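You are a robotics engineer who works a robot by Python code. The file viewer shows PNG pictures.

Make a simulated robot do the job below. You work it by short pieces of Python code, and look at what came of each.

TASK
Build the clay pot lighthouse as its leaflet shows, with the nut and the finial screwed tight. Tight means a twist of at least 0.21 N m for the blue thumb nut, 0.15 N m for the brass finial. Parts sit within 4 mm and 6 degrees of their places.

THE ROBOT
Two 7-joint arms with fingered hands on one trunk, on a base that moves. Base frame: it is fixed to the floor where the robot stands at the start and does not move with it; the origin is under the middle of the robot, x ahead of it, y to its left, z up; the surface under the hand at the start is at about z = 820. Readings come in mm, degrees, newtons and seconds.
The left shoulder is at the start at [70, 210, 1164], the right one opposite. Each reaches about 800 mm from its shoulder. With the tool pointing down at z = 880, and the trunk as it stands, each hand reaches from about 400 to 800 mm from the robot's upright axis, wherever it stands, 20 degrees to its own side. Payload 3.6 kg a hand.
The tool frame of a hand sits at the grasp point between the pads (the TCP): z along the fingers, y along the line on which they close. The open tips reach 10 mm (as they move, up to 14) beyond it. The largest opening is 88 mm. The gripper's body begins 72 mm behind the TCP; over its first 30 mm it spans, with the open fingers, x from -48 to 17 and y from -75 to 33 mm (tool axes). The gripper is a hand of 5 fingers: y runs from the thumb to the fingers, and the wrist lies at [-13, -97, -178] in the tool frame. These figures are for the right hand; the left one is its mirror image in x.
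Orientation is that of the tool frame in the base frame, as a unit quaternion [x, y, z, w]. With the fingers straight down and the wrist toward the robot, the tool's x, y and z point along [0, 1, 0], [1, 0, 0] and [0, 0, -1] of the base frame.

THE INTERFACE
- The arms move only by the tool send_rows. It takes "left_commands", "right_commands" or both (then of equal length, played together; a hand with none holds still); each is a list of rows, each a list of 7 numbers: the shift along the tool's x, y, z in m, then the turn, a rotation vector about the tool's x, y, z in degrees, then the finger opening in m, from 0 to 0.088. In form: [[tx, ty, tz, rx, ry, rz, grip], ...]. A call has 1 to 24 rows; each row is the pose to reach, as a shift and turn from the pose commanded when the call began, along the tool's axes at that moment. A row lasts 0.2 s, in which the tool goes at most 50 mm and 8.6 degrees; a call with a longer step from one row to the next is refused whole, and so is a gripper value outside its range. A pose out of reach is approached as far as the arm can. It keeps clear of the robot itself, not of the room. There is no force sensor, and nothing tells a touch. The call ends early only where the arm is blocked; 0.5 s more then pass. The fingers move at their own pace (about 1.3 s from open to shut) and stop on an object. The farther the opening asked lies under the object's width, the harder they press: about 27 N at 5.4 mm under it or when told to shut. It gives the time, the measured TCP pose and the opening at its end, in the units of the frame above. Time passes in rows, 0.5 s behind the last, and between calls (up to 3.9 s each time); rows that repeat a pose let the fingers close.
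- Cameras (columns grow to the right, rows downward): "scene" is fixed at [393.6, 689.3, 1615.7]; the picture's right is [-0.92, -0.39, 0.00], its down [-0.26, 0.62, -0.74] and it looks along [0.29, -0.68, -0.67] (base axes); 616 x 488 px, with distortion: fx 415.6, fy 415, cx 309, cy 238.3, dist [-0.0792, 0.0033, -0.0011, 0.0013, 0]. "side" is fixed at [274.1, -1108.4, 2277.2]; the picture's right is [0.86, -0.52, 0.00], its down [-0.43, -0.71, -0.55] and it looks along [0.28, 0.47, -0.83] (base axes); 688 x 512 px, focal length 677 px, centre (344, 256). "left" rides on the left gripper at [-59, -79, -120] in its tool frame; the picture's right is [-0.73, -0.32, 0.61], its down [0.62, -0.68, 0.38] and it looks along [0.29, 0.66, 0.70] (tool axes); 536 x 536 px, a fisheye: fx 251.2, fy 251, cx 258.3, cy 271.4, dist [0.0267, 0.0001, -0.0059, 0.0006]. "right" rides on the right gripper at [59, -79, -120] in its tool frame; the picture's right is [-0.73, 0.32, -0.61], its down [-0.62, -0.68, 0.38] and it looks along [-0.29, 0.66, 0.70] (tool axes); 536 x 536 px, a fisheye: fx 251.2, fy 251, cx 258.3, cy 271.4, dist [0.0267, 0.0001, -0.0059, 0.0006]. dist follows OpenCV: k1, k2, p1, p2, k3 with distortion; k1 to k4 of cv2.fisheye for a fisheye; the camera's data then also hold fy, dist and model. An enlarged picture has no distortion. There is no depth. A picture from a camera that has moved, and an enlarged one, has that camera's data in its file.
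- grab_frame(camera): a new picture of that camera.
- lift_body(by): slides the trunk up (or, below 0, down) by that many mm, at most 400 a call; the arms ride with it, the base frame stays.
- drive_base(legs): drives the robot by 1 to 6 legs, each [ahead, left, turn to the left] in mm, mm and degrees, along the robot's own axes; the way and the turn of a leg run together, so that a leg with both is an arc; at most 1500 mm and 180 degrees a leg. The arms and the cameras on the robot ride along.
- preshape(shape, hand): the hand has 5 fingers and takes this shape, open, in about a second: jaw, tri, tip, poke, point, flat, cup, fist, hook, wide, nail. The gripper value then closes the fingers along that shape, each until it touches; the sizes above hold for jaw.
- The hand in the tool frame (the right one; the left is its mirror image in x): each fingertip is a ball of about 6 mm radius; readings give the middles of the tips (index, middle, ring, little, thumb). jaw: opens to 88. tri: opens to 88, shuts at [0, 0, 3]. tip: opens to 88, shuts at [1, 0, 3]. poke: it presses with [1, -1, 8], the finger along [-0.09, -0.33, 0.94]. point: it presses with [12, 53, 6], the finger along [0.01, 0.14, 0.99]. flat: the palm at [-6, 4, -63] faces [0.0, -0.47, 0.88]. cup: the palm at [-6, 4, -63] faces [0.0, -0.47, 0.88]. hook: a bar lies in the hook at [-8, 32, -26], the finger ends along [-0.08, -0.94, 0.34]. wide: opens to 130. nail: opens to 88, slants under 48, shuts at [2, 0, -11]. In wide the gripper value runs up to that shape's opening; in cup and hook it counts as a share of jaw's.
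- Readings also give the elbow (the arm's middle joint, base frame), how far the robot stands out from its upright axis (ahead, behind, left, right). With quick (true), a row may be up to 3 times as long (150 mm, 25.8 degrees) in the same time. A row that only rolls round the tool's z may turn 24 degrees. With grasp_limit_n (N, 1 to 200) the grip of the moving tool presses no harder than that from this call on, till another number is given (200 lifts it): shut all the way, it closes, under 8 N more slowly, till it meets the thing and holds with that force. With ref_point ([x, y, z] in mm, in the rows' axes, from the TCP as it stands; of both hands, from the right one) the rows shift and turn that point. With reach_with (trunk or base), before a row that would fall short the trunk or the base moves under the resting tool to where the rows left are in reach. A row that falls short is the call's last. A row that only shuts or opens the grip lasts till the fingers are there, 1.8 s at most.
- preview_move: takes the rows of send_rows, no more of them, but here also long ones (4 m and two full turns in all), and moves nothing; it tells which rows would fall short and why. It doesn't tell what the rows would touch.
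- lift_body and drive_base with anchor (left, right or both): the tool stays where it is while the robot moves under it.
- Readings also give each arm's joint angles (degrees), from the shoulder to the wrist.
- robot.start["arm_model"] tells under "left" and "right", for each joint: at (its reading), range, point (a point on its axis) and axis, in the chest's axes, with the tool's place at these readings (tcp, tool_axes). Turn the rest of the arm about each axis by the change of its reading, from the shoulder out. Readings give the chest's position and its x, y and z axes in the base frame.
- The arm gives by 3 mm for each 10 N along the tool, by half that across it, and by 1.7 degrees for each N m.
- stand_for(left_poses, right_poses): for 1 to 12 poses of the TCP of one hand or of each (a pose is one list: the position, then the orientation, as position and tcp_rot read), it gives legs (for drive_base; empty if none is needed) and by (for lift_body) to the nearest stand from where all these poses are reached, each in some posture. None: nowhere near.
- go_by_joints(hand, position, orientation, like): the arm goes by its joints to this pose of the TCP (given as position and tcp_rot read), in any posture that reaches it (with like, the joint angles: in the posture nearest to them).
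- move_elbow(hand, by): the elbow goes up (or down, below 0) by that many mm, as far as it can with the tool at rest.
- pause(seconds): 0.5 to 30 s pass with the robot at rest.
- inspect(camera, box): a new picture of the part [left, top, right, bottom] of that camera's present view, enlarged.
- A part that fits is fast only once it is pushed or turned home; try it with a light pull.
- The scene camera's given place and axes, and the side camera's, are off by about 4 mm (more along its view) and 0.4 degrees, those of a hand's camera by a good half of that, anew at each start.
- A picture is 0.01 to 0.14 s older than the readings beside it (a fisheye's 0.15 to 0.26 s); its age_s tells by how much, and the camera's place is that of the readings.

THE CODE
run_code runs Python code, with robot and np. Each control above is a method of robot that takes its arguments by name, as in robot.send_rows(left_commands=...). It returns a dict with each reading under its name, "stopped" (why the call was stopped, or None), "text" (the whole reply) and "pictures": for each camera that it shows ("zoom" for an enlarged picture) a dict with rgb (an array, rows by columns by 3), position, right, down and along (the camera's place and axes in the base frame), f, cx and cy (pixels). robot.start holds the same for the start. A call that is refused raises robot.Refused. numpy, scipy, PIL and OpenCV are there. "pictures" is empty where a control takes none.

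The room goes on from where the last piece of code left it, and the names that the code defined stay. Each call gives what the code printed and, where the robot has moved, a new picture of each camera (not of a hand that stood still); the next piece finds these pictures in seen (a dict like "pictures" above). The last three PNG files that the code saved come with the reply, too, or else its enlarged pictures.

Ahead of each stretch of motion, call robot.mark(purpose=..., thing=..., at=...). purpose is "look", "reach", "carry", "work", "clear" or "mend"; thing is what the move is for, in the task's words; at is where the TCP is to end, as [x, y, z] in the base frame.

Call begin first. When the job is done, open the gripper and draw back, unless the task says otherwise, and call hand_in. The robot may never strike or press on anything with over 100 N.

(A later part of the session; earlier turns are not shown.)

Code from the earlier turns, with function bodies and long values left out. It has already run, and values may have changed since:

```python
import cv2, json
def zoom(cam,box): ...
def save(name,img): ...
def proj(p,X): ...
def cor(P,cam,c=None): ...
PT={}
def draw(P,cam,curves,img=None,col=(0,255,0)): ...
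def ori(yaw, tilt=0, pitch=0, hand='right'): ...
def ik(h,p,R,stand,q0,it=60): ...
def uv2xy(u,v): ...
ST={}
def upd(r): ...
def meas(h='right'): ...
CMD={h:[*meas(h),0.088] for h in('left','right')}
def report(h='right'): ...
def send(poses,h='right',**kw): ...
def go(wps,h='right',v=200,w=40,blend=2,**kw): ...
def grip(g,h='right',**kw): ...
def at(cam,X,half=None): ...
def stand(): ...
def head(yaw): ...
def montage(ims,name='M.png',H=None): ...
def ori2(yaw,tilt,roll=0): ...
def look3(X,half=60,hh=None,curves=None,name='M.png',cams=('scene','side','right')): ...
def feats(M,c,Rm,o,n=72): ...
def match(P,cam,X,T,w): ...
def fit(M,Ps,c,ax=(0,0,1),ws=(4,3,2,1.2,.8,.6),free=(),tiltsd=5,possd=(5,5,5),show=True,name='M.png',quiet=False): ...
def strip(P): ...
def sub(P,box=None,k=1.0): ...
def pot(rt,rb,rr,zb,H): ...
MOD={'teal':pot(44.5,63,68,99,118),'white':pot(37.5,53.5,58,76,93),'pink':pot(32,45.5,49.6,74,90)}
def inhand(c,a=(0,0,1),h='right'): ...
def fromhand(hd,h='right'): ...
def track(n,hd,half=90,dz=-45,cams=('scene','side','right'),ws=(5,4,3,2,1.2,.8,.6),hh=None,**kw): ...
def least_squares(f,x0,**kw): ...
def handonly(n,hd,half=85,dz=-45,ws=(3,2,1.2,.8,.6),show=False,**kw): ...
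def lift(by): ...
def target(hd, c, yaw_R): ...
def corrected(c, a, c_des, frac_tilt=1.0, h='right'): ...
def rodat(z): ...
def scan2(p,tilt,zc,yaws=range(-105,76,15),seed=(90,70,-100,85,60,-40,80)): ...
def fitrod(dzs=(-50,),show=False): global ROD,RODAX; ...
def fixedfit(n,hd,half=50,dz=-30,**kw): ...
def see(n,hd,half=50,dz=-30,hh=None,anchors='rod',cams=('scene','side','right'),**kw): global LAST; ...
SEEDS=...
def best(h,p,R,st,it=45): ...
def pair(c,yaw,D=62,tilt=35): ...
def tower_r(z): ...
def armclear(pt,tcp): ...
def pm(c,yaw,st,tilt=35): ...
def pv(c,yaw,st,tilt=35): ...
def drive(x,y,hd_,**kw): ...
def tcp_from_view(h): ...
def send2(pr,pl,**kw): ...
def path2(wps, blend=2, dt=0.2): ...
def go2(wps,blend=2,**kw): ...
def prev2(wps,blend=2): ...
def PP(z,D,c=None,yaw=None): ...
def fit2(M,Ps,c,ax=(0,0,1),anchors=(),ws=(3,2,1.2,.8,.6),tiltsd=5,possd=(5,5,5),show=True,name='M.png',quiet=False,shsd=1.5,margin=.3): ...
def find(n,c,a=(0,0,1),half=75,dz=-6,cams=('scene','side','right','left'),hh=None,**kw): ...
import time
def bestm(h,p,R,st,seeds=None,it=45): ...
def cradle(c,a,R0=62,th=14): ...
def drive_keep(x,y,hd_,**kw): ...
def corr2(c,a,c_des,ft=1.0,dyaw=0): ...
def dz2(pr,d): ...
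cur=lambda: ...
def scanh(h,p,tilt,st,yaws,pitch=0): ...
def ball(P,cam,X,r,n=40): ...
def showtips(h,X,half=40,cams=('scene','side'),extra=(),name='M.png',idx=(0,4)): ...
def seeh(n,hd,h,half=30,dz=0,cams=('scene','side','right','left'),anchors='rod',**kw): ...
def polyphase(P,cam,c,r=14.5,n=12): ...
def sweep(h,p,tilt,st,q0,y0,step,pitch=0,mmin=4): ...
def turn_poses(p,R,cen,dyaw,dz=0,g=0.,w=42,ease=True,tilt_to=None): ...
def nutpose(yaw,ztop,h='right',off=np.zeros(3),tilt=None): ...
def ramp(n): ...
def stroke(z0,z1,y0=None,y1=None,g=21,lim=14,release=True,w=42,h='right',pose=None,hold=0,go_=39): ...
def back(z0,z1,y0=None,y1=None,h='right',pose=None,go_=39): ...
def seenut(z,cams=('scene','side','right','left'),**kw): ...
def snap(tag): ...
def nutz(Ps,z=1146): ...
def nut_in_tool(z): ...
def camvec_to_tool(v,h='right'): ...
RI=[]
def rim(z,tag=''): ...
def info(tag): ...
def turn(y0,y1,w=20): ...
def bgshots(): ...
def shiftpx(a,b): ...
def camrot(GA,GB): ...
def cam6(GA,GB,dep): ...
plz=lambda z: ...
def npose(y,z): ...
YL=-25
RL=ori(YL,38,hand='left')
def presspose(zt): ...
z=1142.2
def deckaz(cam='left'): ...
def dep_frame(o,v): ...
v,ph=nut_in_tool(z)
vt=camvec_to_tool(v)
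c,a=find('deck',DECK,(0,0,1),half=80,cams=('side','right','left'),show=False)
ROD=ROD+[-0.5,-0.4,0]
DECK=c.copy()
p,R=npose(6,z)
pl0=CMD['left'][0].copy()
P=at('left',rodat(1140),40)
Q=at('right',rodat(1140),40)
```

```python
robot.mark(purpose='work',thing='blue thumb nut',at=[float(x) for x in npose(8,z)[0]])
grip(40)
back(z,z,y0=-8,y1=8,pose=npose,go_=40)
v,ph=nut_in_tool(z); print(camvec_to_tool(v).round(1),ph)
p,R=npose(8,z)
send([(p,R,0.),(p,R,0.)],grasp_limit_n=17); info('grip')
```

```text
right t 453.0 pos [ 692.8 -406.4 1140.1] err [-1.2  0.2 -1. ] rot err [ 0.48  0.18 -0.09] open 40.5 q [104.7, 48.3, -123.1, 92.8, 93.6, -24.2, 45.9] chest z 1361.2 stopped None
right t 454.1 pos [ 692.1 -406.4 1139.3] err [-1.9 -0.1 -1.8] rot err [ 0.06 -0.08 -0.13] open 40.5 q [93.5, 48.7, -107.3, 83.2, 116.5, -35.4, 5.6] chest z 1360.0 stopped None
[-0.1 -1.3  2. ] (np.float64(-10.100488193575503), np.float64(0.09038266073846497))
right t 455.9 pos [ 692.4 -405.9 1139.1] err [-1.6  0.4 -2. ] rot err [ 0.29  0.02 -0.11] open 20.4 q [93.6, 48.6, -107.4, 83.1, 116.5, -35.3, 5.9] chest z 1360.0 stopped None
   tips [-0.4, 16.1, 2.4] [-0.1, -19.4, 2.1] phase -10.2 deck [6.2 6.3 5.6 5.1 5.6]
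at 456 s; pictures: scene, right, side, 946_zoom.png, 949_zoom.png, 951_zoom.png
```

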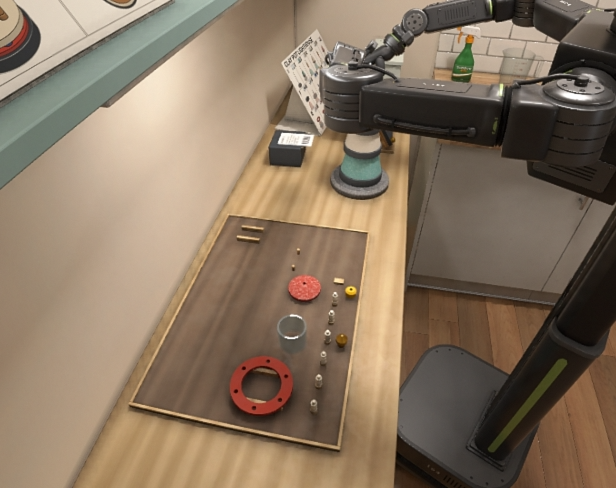

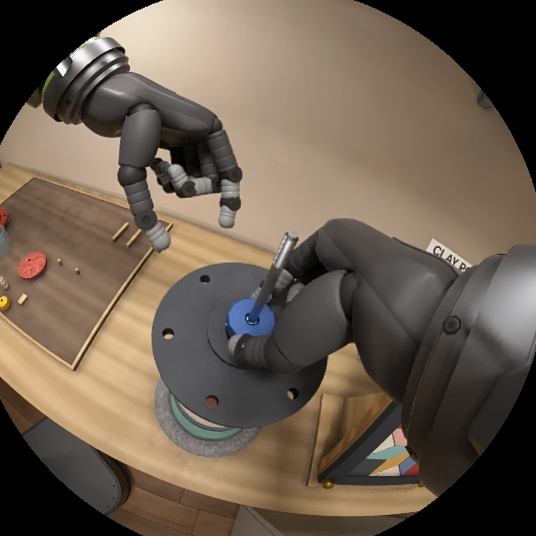

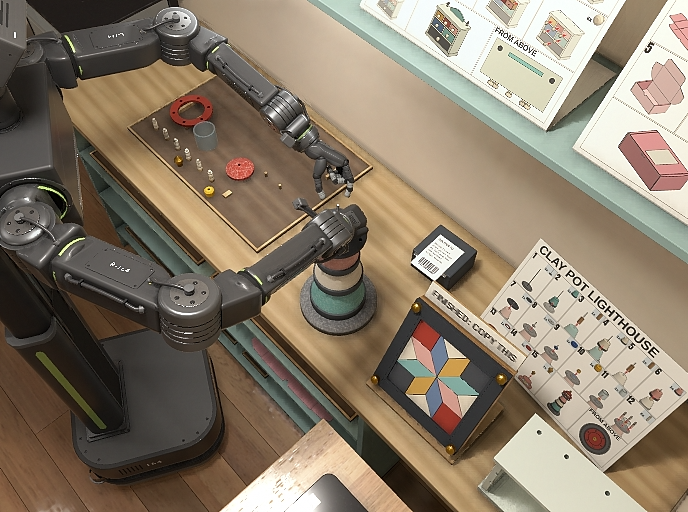

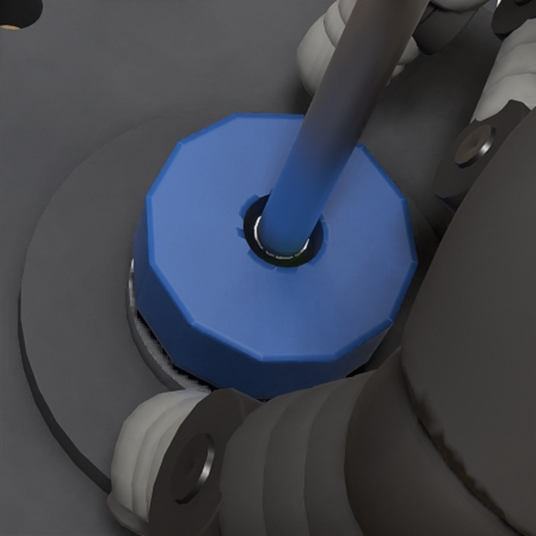

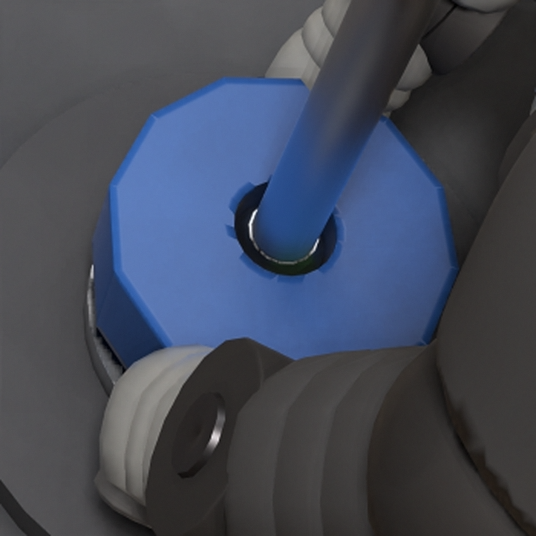

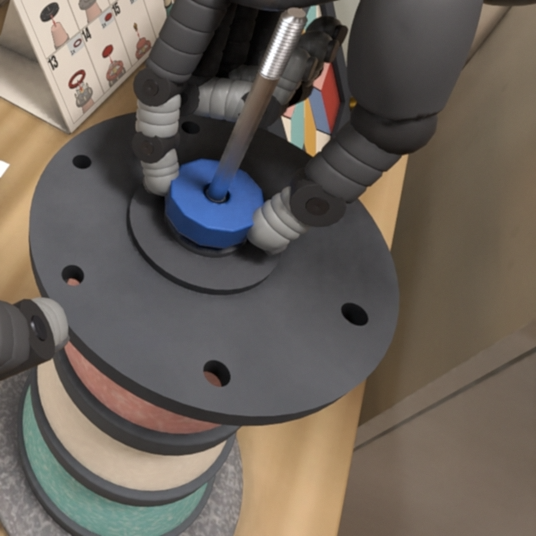

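```python
def twist(y0,y1,w=20,**kw):
    n=int(np.ceil(abs(y1-y0)/(w*.2)))+1
    send([npose(y0+(y1-y0)*f,z)+(0.,) for f in ramp(n)],**kw)
twist(8,-8,grasp_limit_n=200); info('y-8')
montage(RI[-2:],H=500)
```

```text
right t 457.5 pos [ 692.1 -405.7 1139.1] err [-1.9  0.9 -2. ] rot err [0.4  0.07 0.05] open 19.5 q [102.9, 48.4, -121.8, 92.6, 92.1, -24.2, 46.4] chest z 1367.7 stopped None
   tips [0.4, 15.1, 2.8] [-5.0, -18.0, 2.3] phase -10.3 deck [6.2 6.1 5.6 5.3]
at 457 s; pictures: scene, right, side, M.png
```

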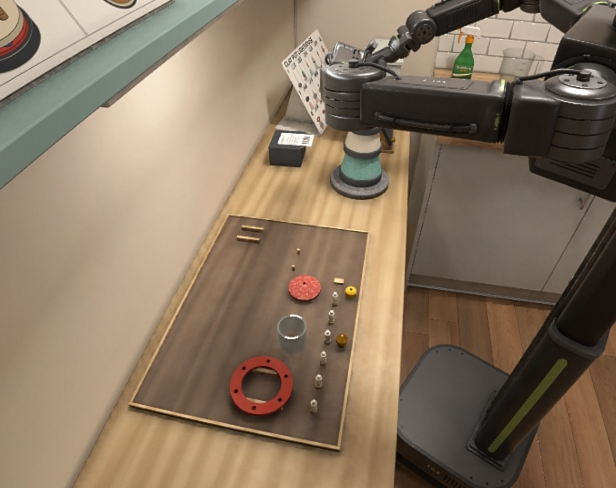

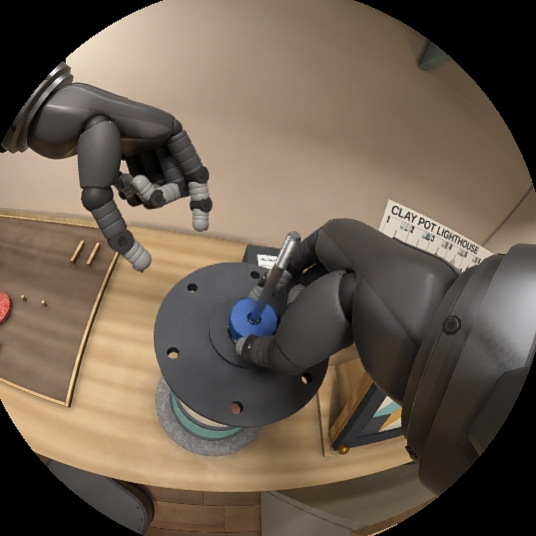

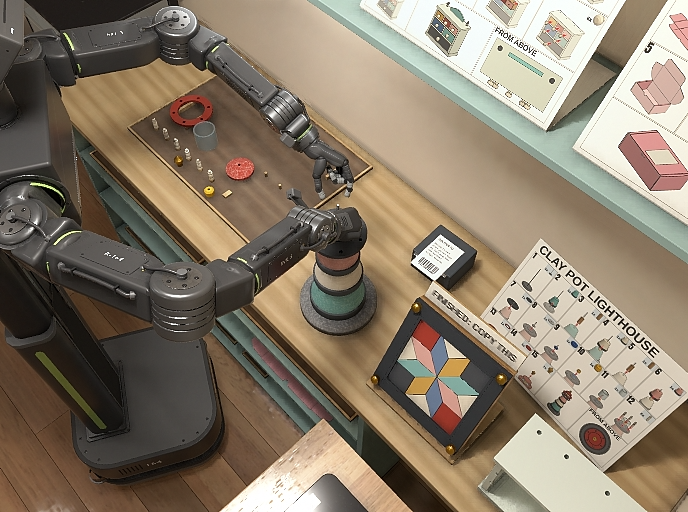

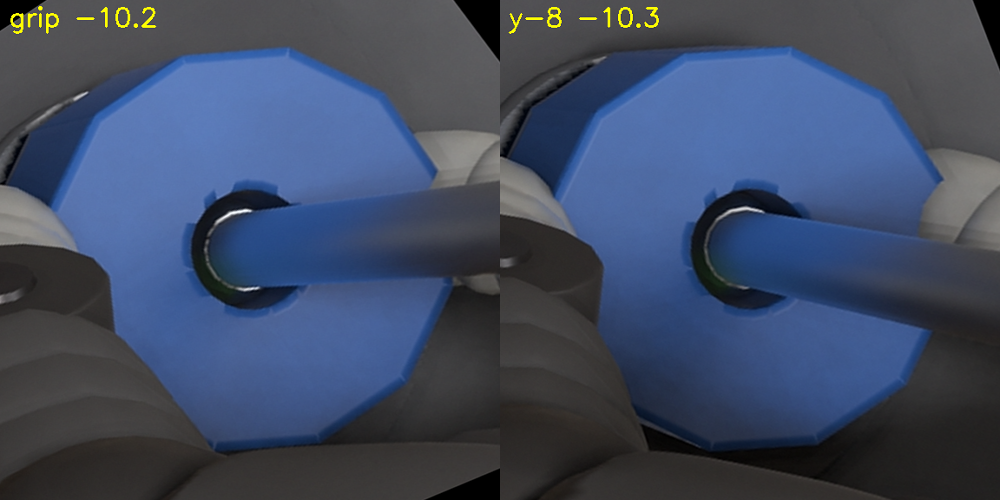

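```python
n=4
send([(npose(-8-8*f,z)[0]+head(-8-8*f)*1.5*f,npose(-8-8*f,z)[1],0.) for f in ramp(n)]); info('y-16')
F0=robot.grab_frame(camera='right')['pictures']['right']; save('S.png',cv2.resize(F0['rgb'],None,fx=1.8,fy=1.8))
montage(RI[-2:],H=400)
```

```text
right t 458.8 pos [ 692.  -405.3 1139.1] err [-2.4 -0.  -2. ] rot err [0.43 0.25 0.34] open 19.2 q [102.9, 48.8, -121.5, 96.4, 73.4, -26.9, 70.2] chest z 1370.3 stopped None
   tips [2.6, 16.6, 3.3] [-5.3, -17.9, 1.6] phase -7.0 deck [6.1 6.1 5.6 5.3]
at 459 s; pictures: scene, right, side, S.png, M.png
```

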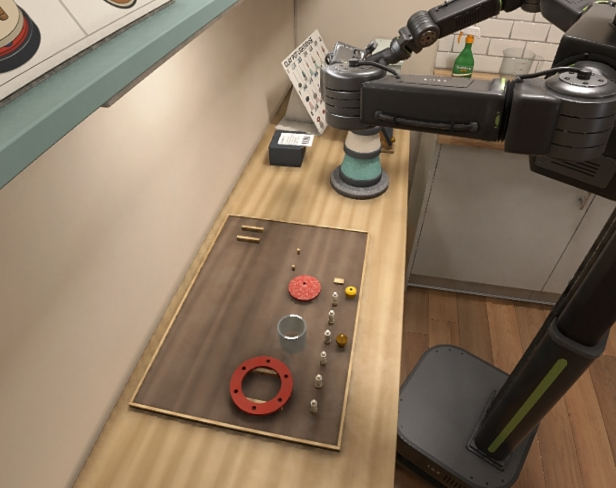

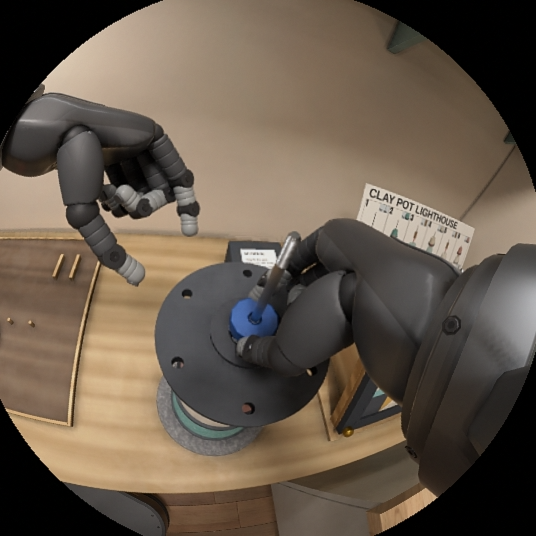

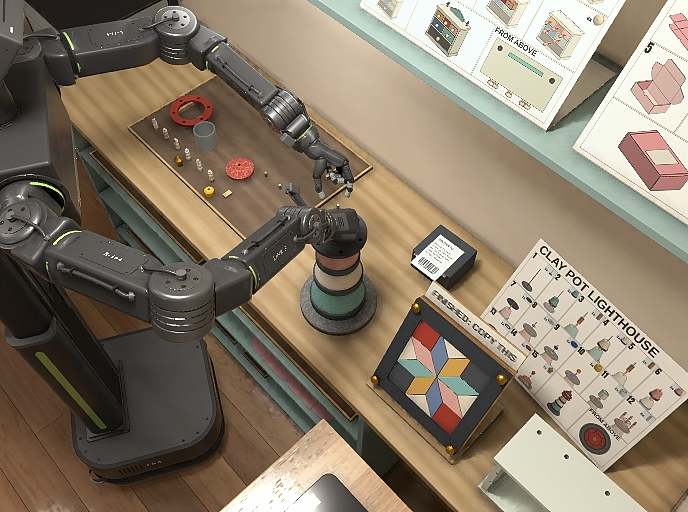

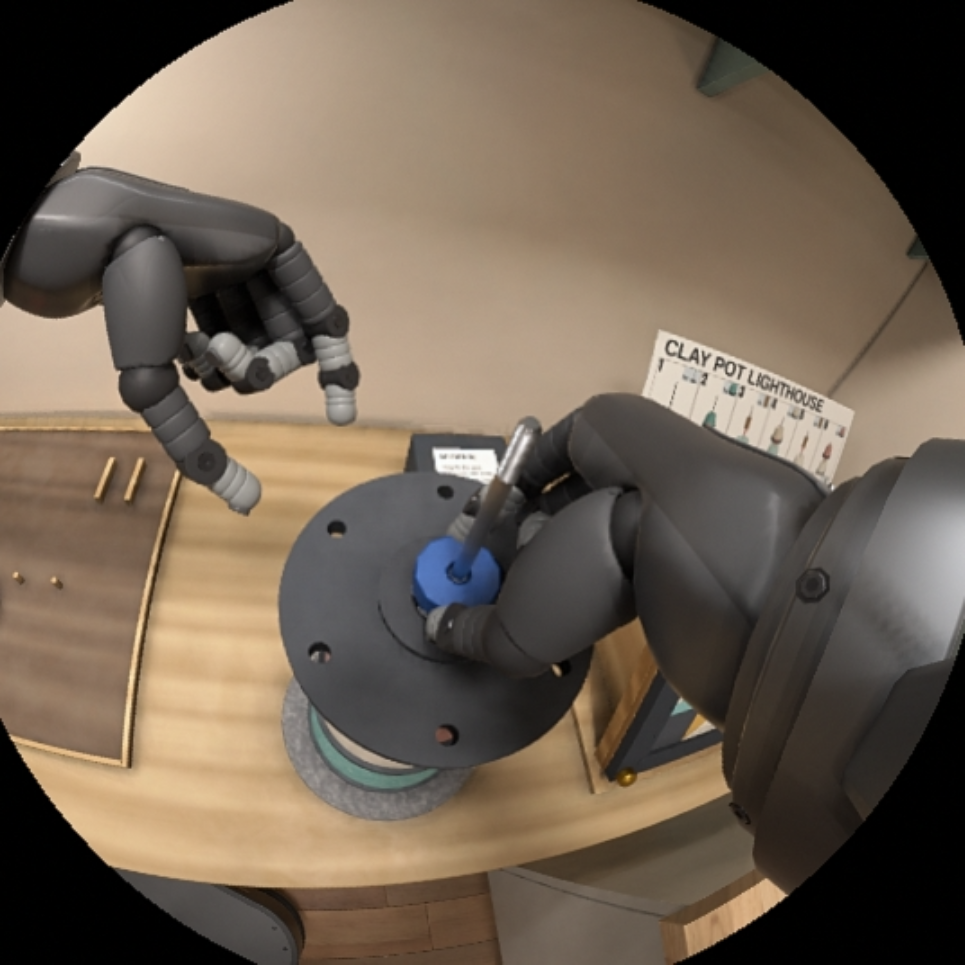

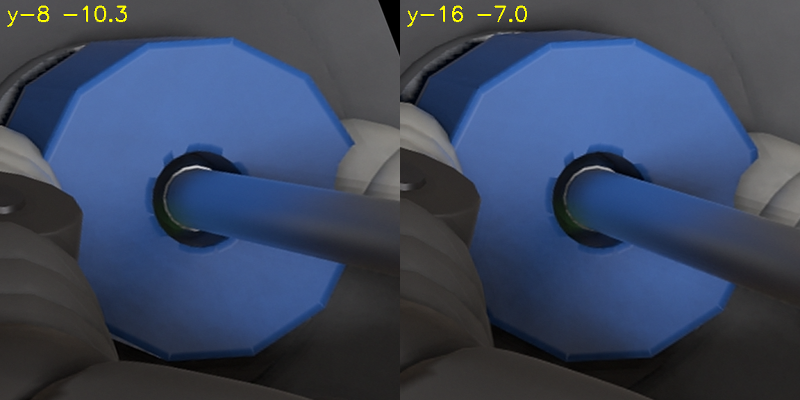

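```python
BX=[[0,300,100,440],[170,492,270,536],[360,180,470,240],[325,395,385,455],[380,15,430,65],[270,485,400,536]]
G1=[zoom('right',b) for b in BX]
robot.mark(purpose='clear',thing='blue thumb nut',at=[float(x) for x in CMD['right'][0]])
grip(44)
G2=[zoom('right',b) for b in BX]; info('free')
o=G1[0]['position']
print(cam6(G1,G2,[plz(835),plz(0),540,dep_frame,330,800]))
print(cam6(G1[:4],G2[:4],[plz(835),plz(0),540,dep_frame]))
montage([g['rgb'] for g in G2],H=310,name='S.png'); montage(RI[-2:],H=400)
```

```text
right t 460.4 pos [ 693.1 -405.5 1138.8] err [-1.3 -0.2 -2.3] rot err [ 0.61  0.17 -0.19] open 43.3 q [102.8, 48.8, -121.3, 96.6, 72.1, -27.1, 71.7] chest z 1370.3 stopped None
   tips [0.2, 26.9, 3.4] [0.1, -29.0, 2.2] phase -10.4 deck [6.1 5.9 5.4 5.3 5.6 5.9]
(array([ 0.016,  0.021, -0.787]), array([ 0.64, -0.67,  0.14]), np.float64(0.0108))
(array([ 0.002,  0.042, -0.803]), array([ 0.74, -0.56,  0.16]), np.float64(0.0075))
at 460 s; pictures: scene, right, side, S.png, M.png
```

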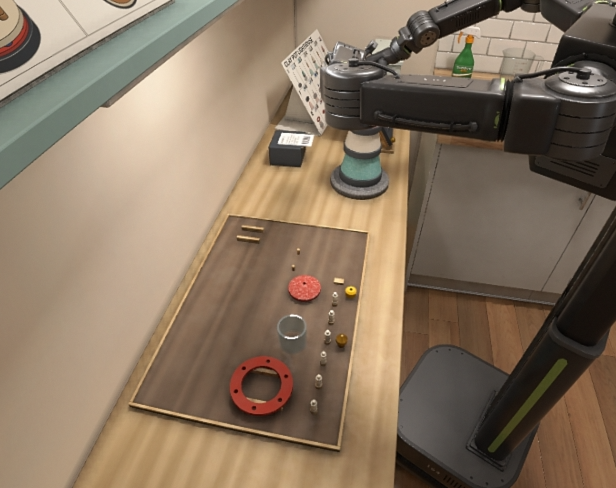

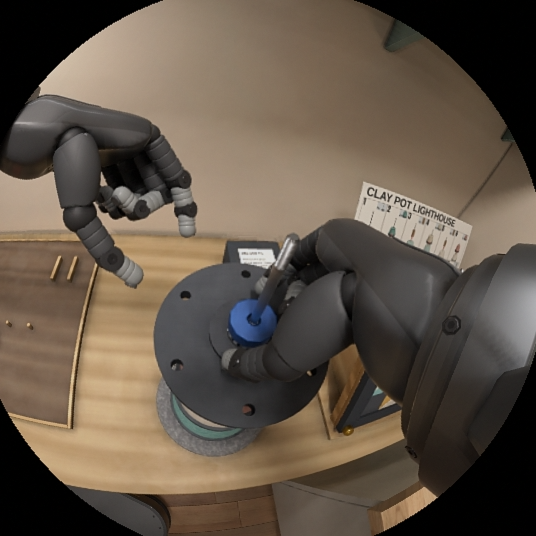

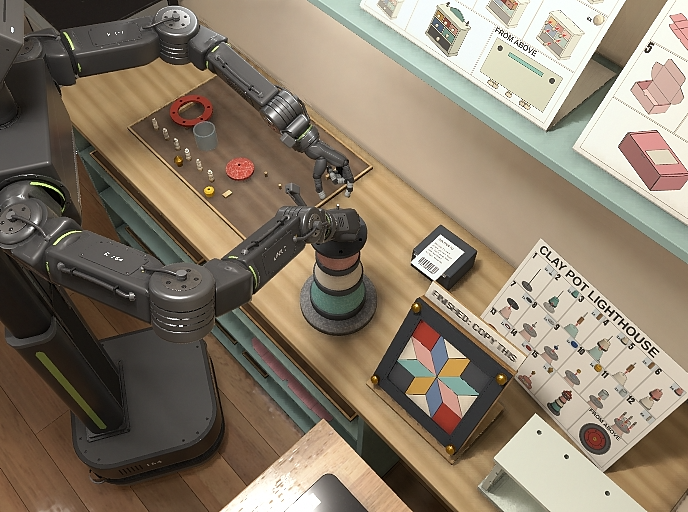

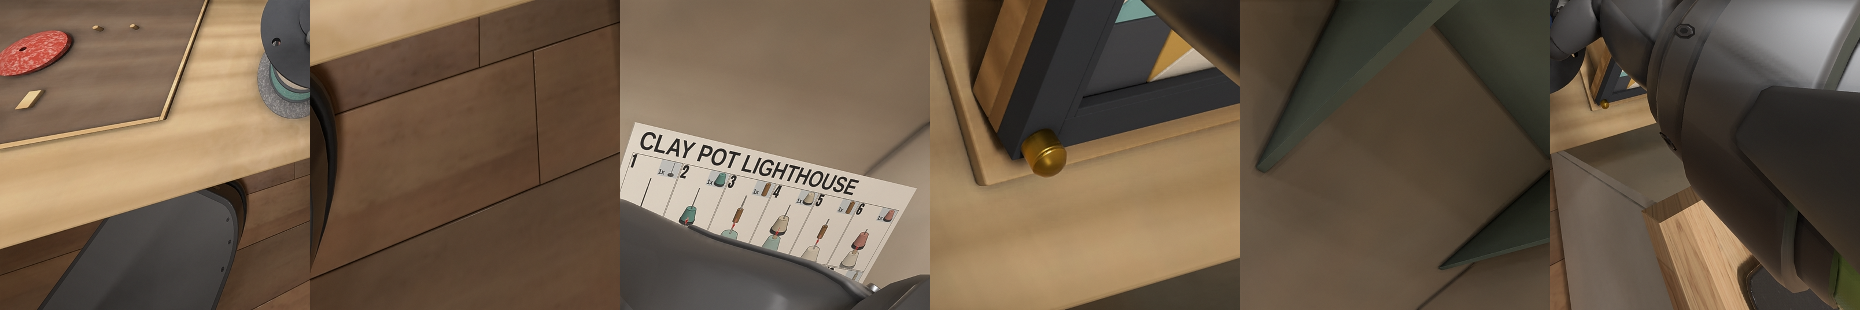

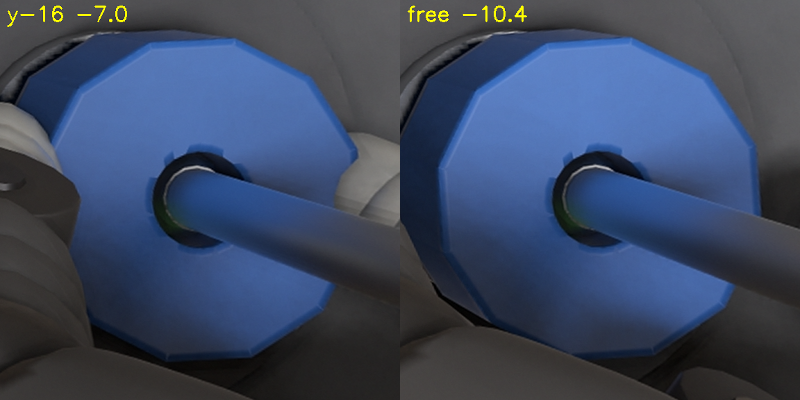

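```python
pL,RLm=meas('left')
def rectp(P,cam,c,e1,e2,w,h,sc):
    u,v=np.meshgrid((np.arange(int(2*w*sc))+.5)/sc-w,(np.arange(int(2*h*sc))+.5)/sc-h)
    X=np.array(c)+u.reshape(-1,1)*e1+v.reshape(-1,1)*e2; q=proj(cor(P,cam),X).astype(np.float32)
    return cv2.remap(P['rgb'],q[:,0].reshape(u.shape),q[:,1].reshape(u.shape),cv2.INTER_CUBIC)
ims=[]
for cam in('side','right'):
    P=at(cam,pL+RLm@[0,0,-45],85)
    im=rectp(P,cam,pL+RLm@[0,0,-45],RLm[:,1],RLm[:,2],70,60,6.5).copy()
    for y in range(-60,61,20): cv2.line(im,(int((y+70)*6.5),0),(int((y+70)*6.5),2000),(0,255,0),1); cv2.putText(im,str(y),(int((y+70)*6.5)+2,15),0,.5,(255,255,0),1)
    for z_ in range(-100,11,20): cv2.line(im,(0,int((z_+105)*6.5)),(2000,int((z_+105)*6.5)),(0,255,0),1); cv2.putText(im,str(z_),(2,int((z_+105)*6.5)-3),0,.5,(255,255,0),1)
    ims.append(im); print(cam,(RLm.T@(cor(P,cam)['position']-pL)).round(0))
montage(ims,name='S.png'); print(ST['left_fingertips'],ST['left_opening'])
Ps=[at(cam,PT['lamp']+[10,10,-5],60) for cam in('scene','side')]; montage([P['rgb'] for P in Ps],H=700)
```

```text
side [-1397.   -82.  -351.]
right [-140.  -78.  -46.]
[[0.5, 25.3, 2.7], [6.5, -3.0, -38.7], [21.2, -5.6, -45.8], [30.0, -6.3, -52.3], [-0.4, -26.3, 2.1]] 40.0
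at 460 s; pictures: S.png, M.png
```

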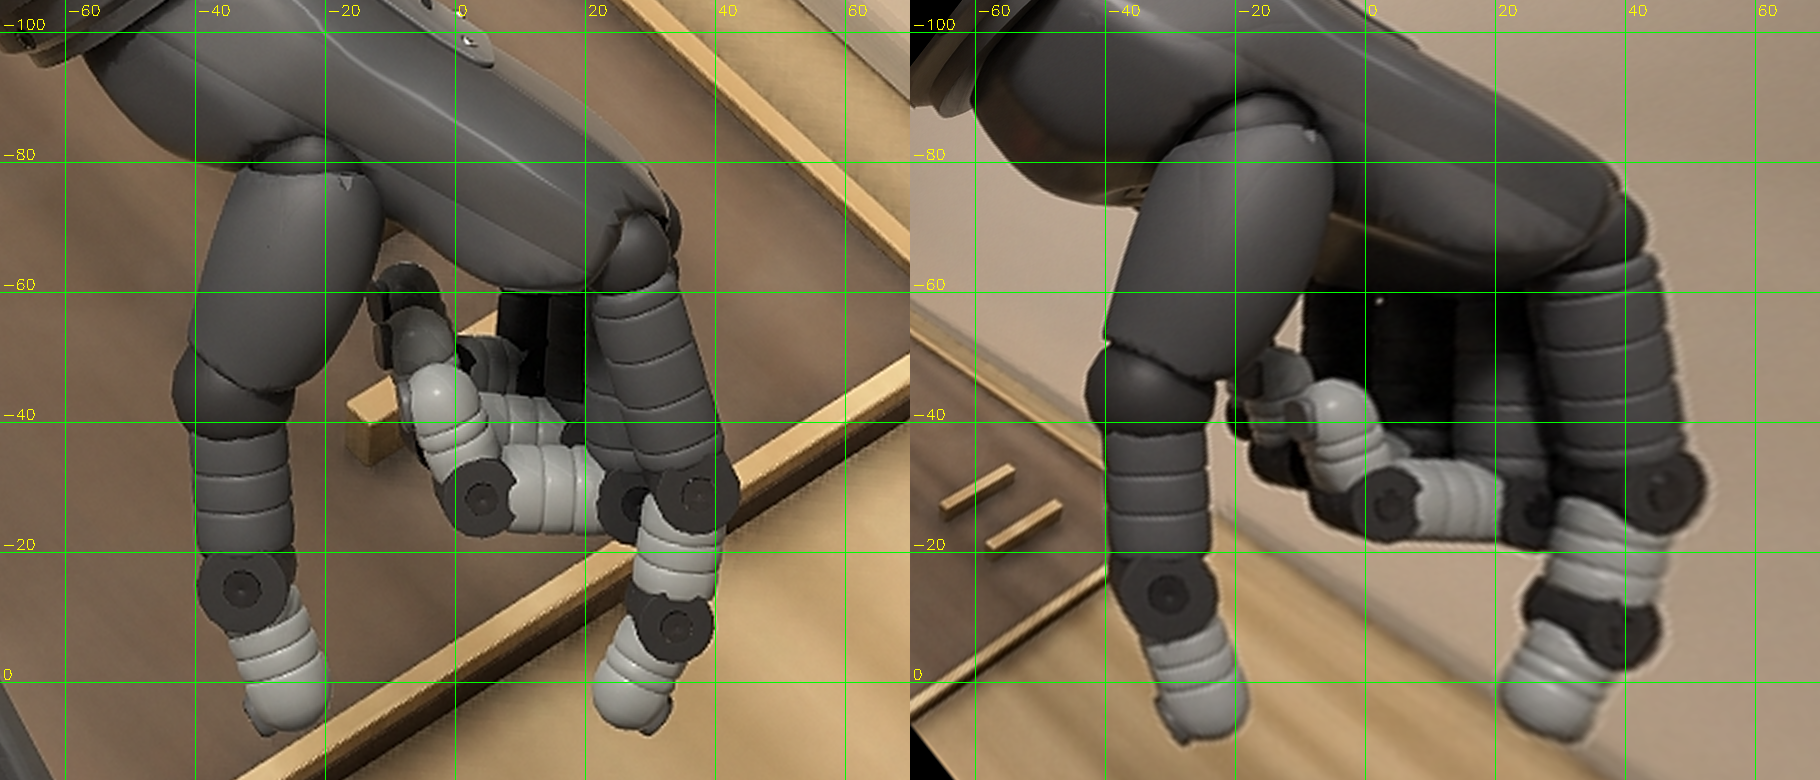

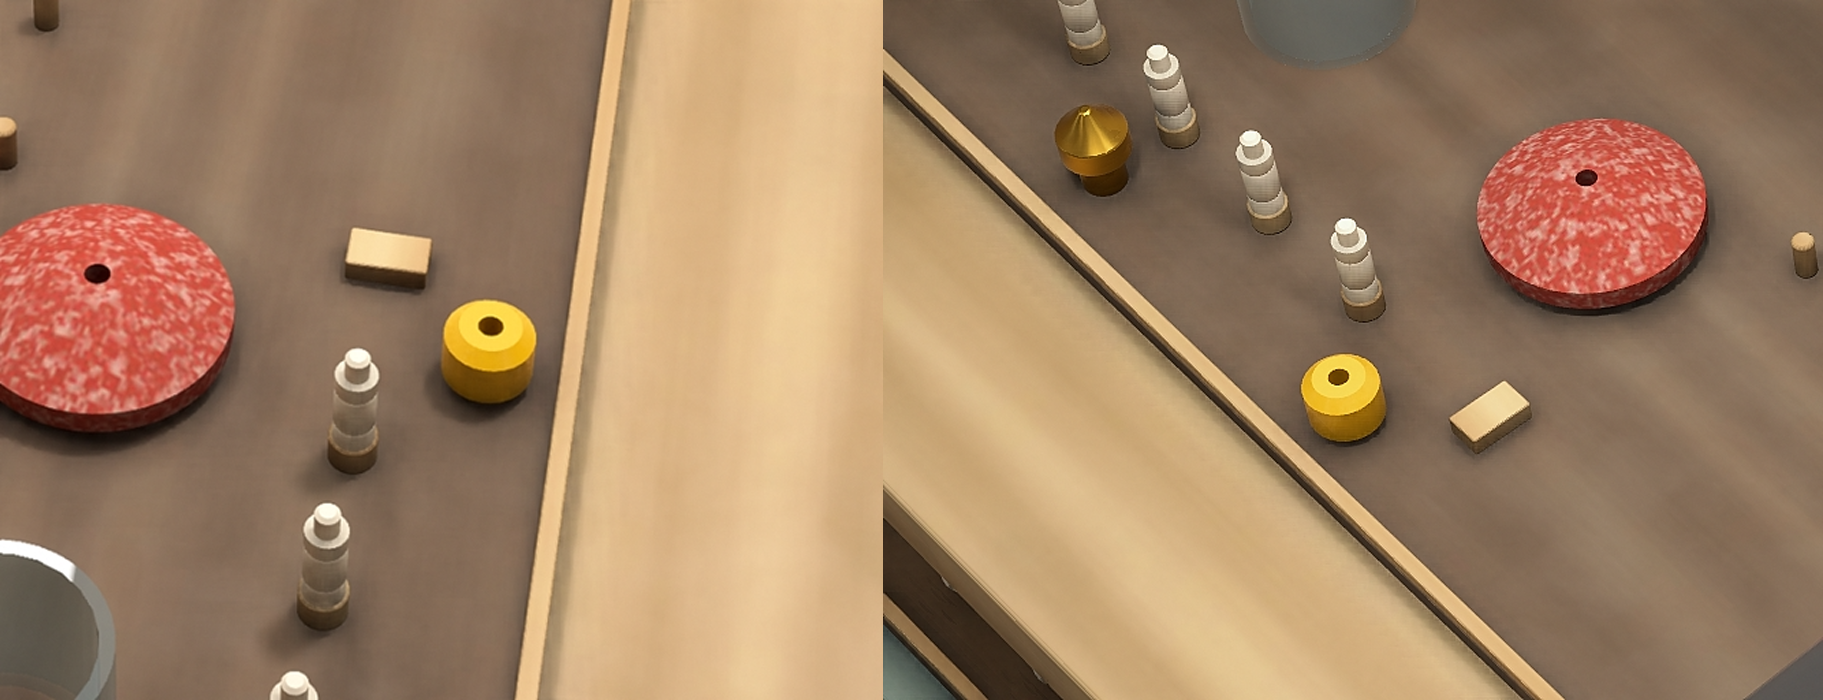

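```python
st=stand(); print(st)
Y=list(range(-105,121,15)); print('                   ',''.join('%7d '%y for y in Y))
for zc in (1280,1370):
    s=st[:3]+(zc,)
    print(zc,'L lamp     t18',scanh('left',[562,59,844],18,s,Y))
    print(zc,'L glass    t8 ',scanh('left',[634,233,872],8,s,Y))
    print(zc,'L p6       t28',scanh('left',[532,359,860],28,s,Y))
    print(zc,'L p4       t28',scanh('left',[554,256,860],28,s,Y))
    print(zc,'R p1       t28',scanh('right',[587,100,860],28,s,Y))
    print(zc,'R p3       t28',scanh('right',[565,204,860],28,s,Y))
```

```text
(156.6, -84.2, -14.7, 1370.3)
                       -105     -90     -75     -60     -45     -30     -15       0      15      30      45      60      75      90     105     120 
1280 L lamp     t18   28/52   38/41   44/-35  38/-21  32/-10  27/-17  23/-31  19/-47  17/-63   4/-76    .       .       .       .       .       .   
1280 L glass    t8    12/68   22/58   33/47   43/35   36/22   44/-10  38/-10  33/-23  29/-38  27/-52  15/-65   4/-76    .       .       .       .   
1280 L p6       t28     .       .      2/78    9/71   19/61   29/51   38/42   44/36    1/15     .       .       .       .       .       .       .   
1280 L p4       t28    3/77    8/72   16/64   26/54   37/43   47/31   45/22   22/16     .       .       .       .      1/-79    .       .       .   
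1280 R p1       t28     .       .       .       .       .      0/-72   6/-63  10/-52  12/-40  11/-31    .       .       .       .       .       .   
1280 R p3       t28     .       .       .       .       .       .       .       .       .       .       .       .       .       .       .       .   
1370 L lamp     t18   30/50   39/39   43/-37  31/13   42/1    45/-11  41/-25  38/-40  28/-52  16/-64   8/-72   9/-71   8/-72   2/-78    .       .   
1370 L glass    t8    13/67   23/57   34/46   44/34   43/20   50/7    54/-6   49/-20  46/-34  33/-47  21/-59  11/-69   3/-77   0/-81    .       .   
1370 L p6       t28     .       .       .       .      9/71   22/58   36/44   39/41     .       .      0/-24  15/-32  20/-45  22/-58  12/-68   7/-73
1370 L p4       t28    2/78    7/73   14/66   23/57   34/46   45/35   48/29     .     22/-4   22/-22  24/-38  27/-50  20/-60  14/-66  12/-68   8/-72
1370 R p1       t28     .       .       .       .       .       .       .      3/-34   4/-23    .       .       .       .       .       .       .   
1370 R p3       t28     .       .       .       .       .       .       .       .       .       .       .       .       .       .       .       .
at 460 s; pictures: none, as the robot has not moved
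```

```python
def handmodel(op,h='left',shape_='tip'):
    d=(op-40)/2
    ch=[[((0,26+d,2),5.8),((-2,33+d*.85,-7),6.5),((-5,36+d*.55,-27),7),((-12,29,-62),8)],
        [((0,-27-d,1),7),((-3,-33-d*.85,-13),7.5),((-8,-34-d*.45,-41),9),((-10,-22,-72),13)],
        [((3,27,-62),8),((6,27,-26),6.5),((6,4,-27),6.5),((6.5,-3,-40),6)],
        [((19,22,-66),8),((20,22,-32),6.5),((21,0,-33),6.5),((21,-6,-46),6)],
        [((36,12,-70),8),((33,12,-41),6),((31,-4,-42),6),((30,-6,-52),6)]]
    for x in(-6,8,22,34): ch.append([((x,20,-72),12),((x,-10,-85),14),((x,-38,-97),16)])
    ch.append([((13,-50,-112),38),((13,-97,-178),42)]); ch.append([((-59,-79,-120),20),((-20,-85,-150),12)])
    C=[];Rr=[]
    for c_ in ch:
        for (a,ra),(b,rb) in zip(c_[:-1],c_[1:]):
            n=max(2,int(np.linalg.norm(np.subtract(a,b))/5)); 
            for t in np.linspace(0,1,n): C.append(np.array(a)*(1-t)+np.array(b)*t); Rr.append(ra*(1-t)+rb*t)
    C=np.array(C,float)
    if h=='right': C[:,0]*=-1
    return C,np.array(Rr)
def clear(p,R,op,h,obs,detail=False):
    C,Rr=handmodel(op,h); X=p+C@R.T; out=[]
    for (x,y,r,z0,z1) in obs:
        dr=np.hypot(X[:,0]-x,X[:,1]-y)-r; dz=np.maximum(X[:,2]-z1,z0-X[:,2])
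        d=np.where((dr>0)|(dz>0),np.hypot(np.maximum(dr,0),np.maximum(dz,0)),np.maximum(dr,dz))-Rr; out.append(d.min())
    return np.round(out,1) if detail else min(out)
DAZ=5.7
def holepos(k): az=np.radians(DAZ+60*k); return np.array([ROD[0]+50.9*np.cos(az),ROD[1]+50.9*np.sin(az),1121.3])
def towerobs(posts=()):
    return [(ROD[0],ROD[1],31,1121,1177.5),(ROD[0],ROD[1],3,1121,1212),(ROD[0],ROD[1],62,1111,1121.3)]+[(holepos(k)[0],holepos(k)[1],6,1121,1156) for k in posts]
def postsearch(h,k,st,tilts=(-30,-20,-10,10,20,30,40),cmin=3.0,seeds=None):
    res=[]; az=DAZ+60*k; obs=towerobs([j for j in range(6) if j!=k])
    for tl in tilts:
        for yaw in range(-120,121,10):
            R=ori(yaw,tl,hand=h); p=holepos(k)+[0,0,22]-R@[0,0,2.8]; cl=clear(p,R,20,h,obs)
            if cl<cmin: continue
            q,err,mg,pt=ik(h,p,R,st,SEEDS[h][0],35)
            if err>2: q,err,mg,pt=ik(h,p,R,st,SEEDS[h][1],35)
            if err<2 and mg>3: res.append((round(mg),yaw,tl,round(cl,1),int(q[3]),int(q[5])))
    return sorted(res,reverse=True)
t0=time.time()
for k in range(6): print('L',round(DAZ+60*k),postsearch('left',k,st)[:6])
print(time.time()-t0)
```

```text
L 6 [(16, -40, 30, np.float64(3.7), 33, -42), (15, -40, 40, np.float64(3.9), 28, -43), (5, -80, -10, np.float64(5.3), 22, -49), (4, -50, 20, np.float64(6.1), 11, -50)]
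L 66 [(36, -10, 40, np.float64(12.7), 80, -44), (36, -20, 40, np.float64(15.6), 75, -34), (36, -30, 40, np.float64(15.5), 69, -29), (33, -20, 30, np.float64(15.3), 74, -44), (33, -30, 30, np.float64(15.4), 69, -38), (33, -40, 40, np.float64(12.8), 60, -36)]
L 126 [(29, -10, 40, np.float64(4.5), 90, -52), (28, -100, -30, np.float64(3.4), 82, -33), (23, -10, 30, np.float64(3.0), 87, -58), (18, 0, 40, np.float64(7.2), 91, -62), (15, 0, 30, np.float64(7.1), 87, -65), (15, -120, -20, np.float64(3.6), 65, 28)]
L 186 [(20, -100, -30, np.float64(12.0), 74, -36), (19, -100, -20, np.float64(7.9), 67, -37), (18, -90, -20, np.float64(7.6), 69, -42), (18, -90, -30, np.float64(14.4), 75, -45), (16, -80, -20, np.float64(7.5), 69, -49), (15, -80, -30, np.float64(14.4), 73, -54)]
L 246 []
L 306 []
16.115742921829224
at 460 s; pictures: none, as the robot has not moved
```

```python
PP_={'p1':(587,100.6),'p2':(576,152),'p3':(565,204),'p4':(554,256),'p5':(543,307),'p6':(532,359)}
def bestpick(h,xy,tl,st,yaws):
    b=(-1,None)
    for y in yaws:
        r=bestm(h,np.array([xy[0],xy[1],860.]),ori(y,tl,hand=h),st,SEEDS[h][:2],35)
        if r and r[2]>b[0] and r[0][3]>12: b=(round(r[2]),y,int(r[0][3]),int(r[0][5]))
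    return b
t0=time.time()
for S in [st[:3]+(1230,),st[:3]+(1290,),(140,20,0,1290),(128,100,8,1290)]:
    print(S)
    for n in('p1','p2','p3'): print('  ',n,[bestpick('right',PP_[n],tl,S,range(-30,61,15)) for tl in(20,35)])
    for k in(3,4,5): print('   hole',round(DAZ+60*k),postsearch('right',k,S,tilts=(20,30,40))[:3])
print(time.time()-t0)
```

```text
(156.6, -84.2, -14.7, 1230)
   p1 [(11, 30, 72, -43), (16, 15, 77, -38)]
   p2 [(2, 30, 62, -45), (7, 15, 69, -40)]
   p3 [(-1, None), (-1, None)]
   hole 186 [(24, -40, 40, np.float64(5.0), 119, -55), (17, -40, 30, np.float64(3.6), 117, -63), (17, -50, 40, np.float64(7.6), 123, -64)]
   hole 246 [(37, -20, 40, np.float64(15.9), 97, -43), (36, -30, 40, np.float64(15.2), 103, -45), (33, -10, 40, np.float64(13.2), 90, -47)]
   hole 306 [(31, -10, 40, np.float64(3.5), 77, -49), (29, -10, 30, np.float64(3.3), 79, -52), (23, 0, 30, np.float64(6.1), 70, -57)]
(156.6, -84.2, -14.7, 1290)
   p1 [(8, 30, 61, -36), (13, 15, 65, -30)]
   p2 [(-1, None), (4, 15, 56, -30)]
   p3 [(-1, None), (-1, None)]
   hole 186 [(24, -40, 40, np.float64(5.0), 120, -50), (21, -40, 30, np.float64(3.6), 118, -60), (20, -50, 40, np.float64(7.6), 123, -61)]
   hole 246 [(45, -20, 40, np.float64(15.9), 98, -36), (40, -10, 40, np.float64(13.2), 90, -40), (39, -30, 40, np.float64(15.2), 104, -38)]
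   hole 306 [(37, -10, 40, np.float64(3.5), 77, -43), (35, -10, 30, np.float64(3.3), 80, -45), (29, 0, 30, np.float64(6.1), 72, -51)]
(140, 20, 0, 1290)
   p1 [(43, 30, 90, -34), (47, 15, 91, -30)]
   p2 [(35, 30, 85, -38), (39, 15, 88, -34)]
   p3 [(26, 30, 79, -40), (31, 15, 82, -37)]
   hole 186 [(31, -40, 40, np.float64(5.0), 113, -37), (31, -40, 30, np.float64(3.6), 113, -50), (26, -50, 40, np.float64(7.6), 118, -44)]
   hole 246 [(46, -30, 40, np.float64(15.2), 93, -35), (44, -40, 40, np.float64(12.3), 100, -35), (40, -20, 40, np.float64(15.9), 85, -40)]
   hole 306 [(29, -10, 30, np.float64(3.3), 69, -52), (28, -10, 40, np.float64(3.5), 63, -53), (23, 0, 20, np.float64(5.6), 66, -57)]
(128, 100, 8, 1290)
   p1 [(48, 60, 88, -26), (42, 15, 101, -24)]
   p2 [(44, 30, 100, -35), (43, 30, 94, -14)]
   p3 [(42, 30, 96, -39), (47, 30, 92, -20)]
   hole 186 [(38, -40, 40, np.float64(5.0), 98, -34), (37, -50, 40, np.float64(7.6), 104, -35), (36, -40, 30, np.float64(3.6), 99, -45)]
   hole 246 [(45, -40, 40, np.float64(12.3), 83, -36), (44, -50, 40, np.float64(9.3), 90, -34), (42, -60, 40, np.float64(6.4), 96, -38)]
   hole 306 [(17, -10, 30, np.float64(3.3), 43, -63), (13, 0, 20, np.float64(5.6), 39, -68), (9, -10, 40, np.float64(3.5), 29, -71)]
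24.573667764663696
at 460 s; pictures: none, as the robot has not moved
```

```python
def rimobs(xy):
    u=0.977*xy[0]+0.214*xy[1]; v=-0.214*xy[0]+0.977*xy[1]; return [(*uv2xy(URIM,v+d)[:2],3,826,839) for d in range(-60,61,4)]
P=at('side',PT['lamp'],60); Q=at('scene',PT['lamp'],60)
URIM=535
def postobs(names): return [(*PP_[n],7,830,871.5) for n in names]
for yw in(-80,-70,-60,-50):
    R=ori(yw,18,hand='left'); p=np.array([562,59.4,842])-R@[0,0,2.8]; print(yw,clear(p,R,40,'left',postobs(['p1','p2']),True),round(clear(p,R,40,'left',rimobs((562,59))),1))
R=ori(-35,18,hand='left'); print('rod',clear(rodat(1142.3+12)-R@[0,0,2.8],R,24,'left',[(ROD[0],ROD[1],3,1121,1212),(ROD[0],ROD[1],62,1111,1121.3)],True))
montage([draw(P,'side',[np.array([[*uv2xy(URIM,v)[:2],838] for v in(-120,0)])]),draw(Q,'scene',[np.array([[*uv2xy(URIM,v)[:2],838] for v in(-120,0)])])],H=500,name='S.png')
robot.mark(purpose='reach',thing='yellow lamp',at=[566,60,890])
RLA=ori(-70,18,hand='left'); pr,Rr=CMD['right'][0].copy(),CMD['right'][1]
POBS=(rodat(1135)-head(-28)*112,ori(-28,40))
W2=[(0.7,{'right':(pr-head(-16)*40+[0,0,6],Rr),'left':(np.array([715,-250,1130.]),ori(-33,34,hand='left'))},42),
    (1.0,{'right':POBS,'left':(np.array([630,-70,1010.]),ori(-55,24,hand='left'))},42),
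    (1.0,{'right':POBS,'left':(np.array([570,56,892.]),RLA)},42)]
prev2(W2); go2(W2)
```

```text
-80 [12.7 45.3] 17.5
-70 [14.1 41.8] 14.2
-60 [ 6.7 39.9] 9.8
-50 [-0.1 39.9] 5.6
rod [ 5.9 27.7]
16 rows every row is in reach
left fingertips at the last pose, as now bent (base frame): [[579.0, 31.0, 890.0], [588.0, 65.0, 929.0], [601.0, 73.0, 930.0], [610.0, 77.0, 933.0], [561.0, 80.0, 891.0]]
right fingertips at the last pose, as now bent (base frame): [[662.0, -514.0, 1130.0], [619.0, -530.0, 1159.0], [610.0, -542.0, 1156.0], [604.0, -550.0, 1154.0], [612.0, -489.0, 1132.0]]
right t 464.6 pos [ 635.6 -503.9 1134. ] err [-3.2  0.8 -1. ] rot err [ 0.09  0.1  -0.09] open 42.9 q [101.1, 68.9, -123.0, 99.7, 82.9, -14.8, 62.8] chest z 1367.1 stopped None
left t 464.6 pos [569.9  55.4 892.8] err [-0.1 -0.6  0.8] rot err [ 0.23  0.03 -0.1 ] open 41.2 q [45.1, 64.5, -91.4, 93.7, 119.8, -28.8, -55.7] chest z 1367.1 stopped None
at 465 s; pictures: scene, right, left, side, S.png
```

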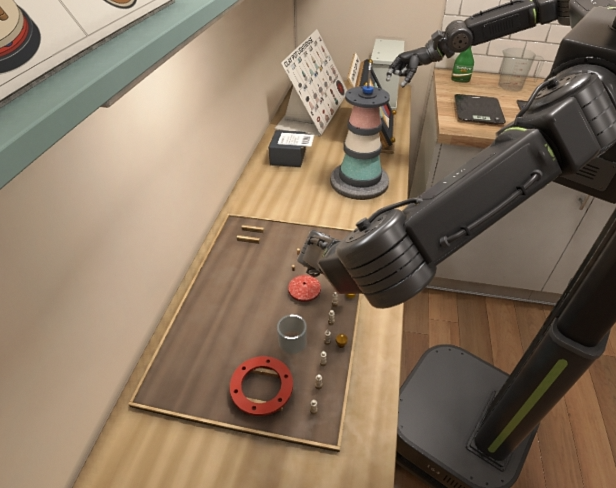

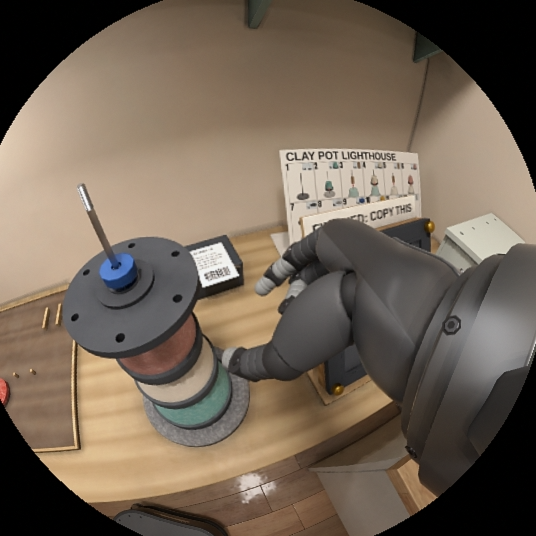

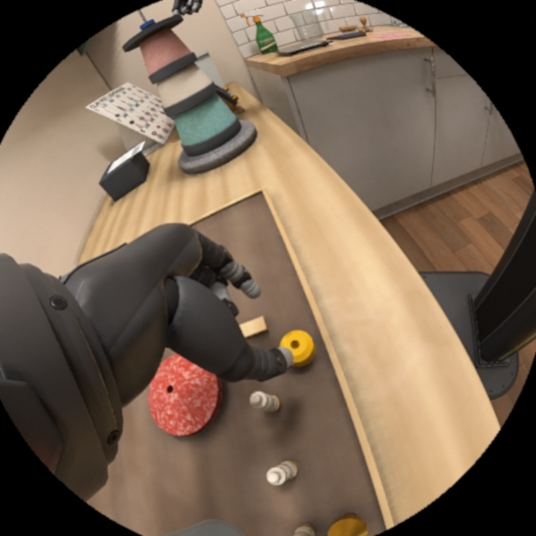

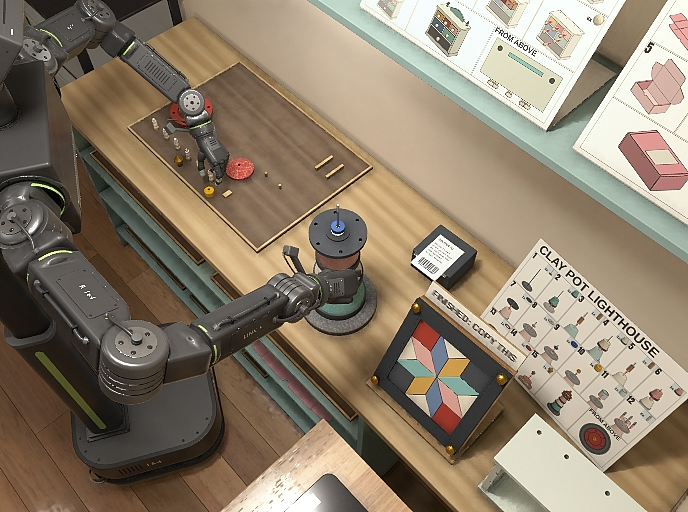

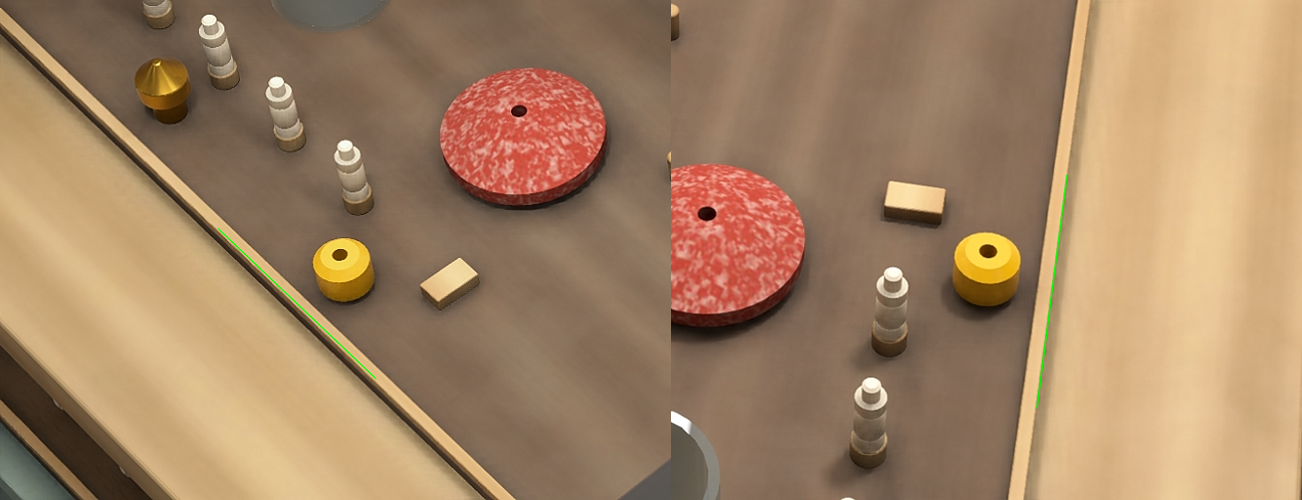

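```python
MOD['lamp']=dict(prof=np.array([[3.5,-6.],[3.5,0],[8.3,0],[13,-4.5],[13,-18],[9,-21.5],[3.5,-21.5]]),edges=[1,2,3,4],sides=[3])
Ps=[at(cam,PT['lamp']+[0,0,-10],25) for cam in('side','left')]+[Q]
cl,al,pr=fit(MOD['lamp'],Ps,PT['lamp'],free=[((0,1,6),0),(2,0),((3,4),0),(3,1),(4,1)],tiltsd=.02,ws=(2,1.5,1,.7,.6),name='M1.png'); MOD['lamp']['prof']=pr
Pp=[at('left',np.array([*PP_[n],852]),28) for n in('p1','p2')]
montage([P_['rgb'] for P_ in Pp]+[Ps[1]['rgb']],H=620,name='S.png')
Ps=[at(cam,ROD+[0,0,-35],45) for cam in('scene','side','right')]
c_,a_,_=fit2(MOD['rod'],Ps,ROD,tiltsd=.02,possd=(2,2,.3),ws=(2,1.2,.8,.6),name='M2.png')
```

```text
fit [561.95  59.35 851.73] axis tilt [-0.  0.] inl [('side', 163, 187), ('left', 103, 174), ('scene', 174, 187)]
[[3.34, -6.0], [3.34, 0.0], [9.02, 0.0], [12.93, -4.12], [12.93, -18.1], [9.0, -21.5], [3.34, -21.5]]
fit [ 691.87 -405.61 1211.28] tilt [-0.  0.] camshift [ 0.3 -1.   0.4  0.   0.   0. ] inl [('sc', 68, 135), ('si', 101, 160), ('ri', 109, 130)]
at 465 s; pictures: M1.png, S.png, M2.png
```

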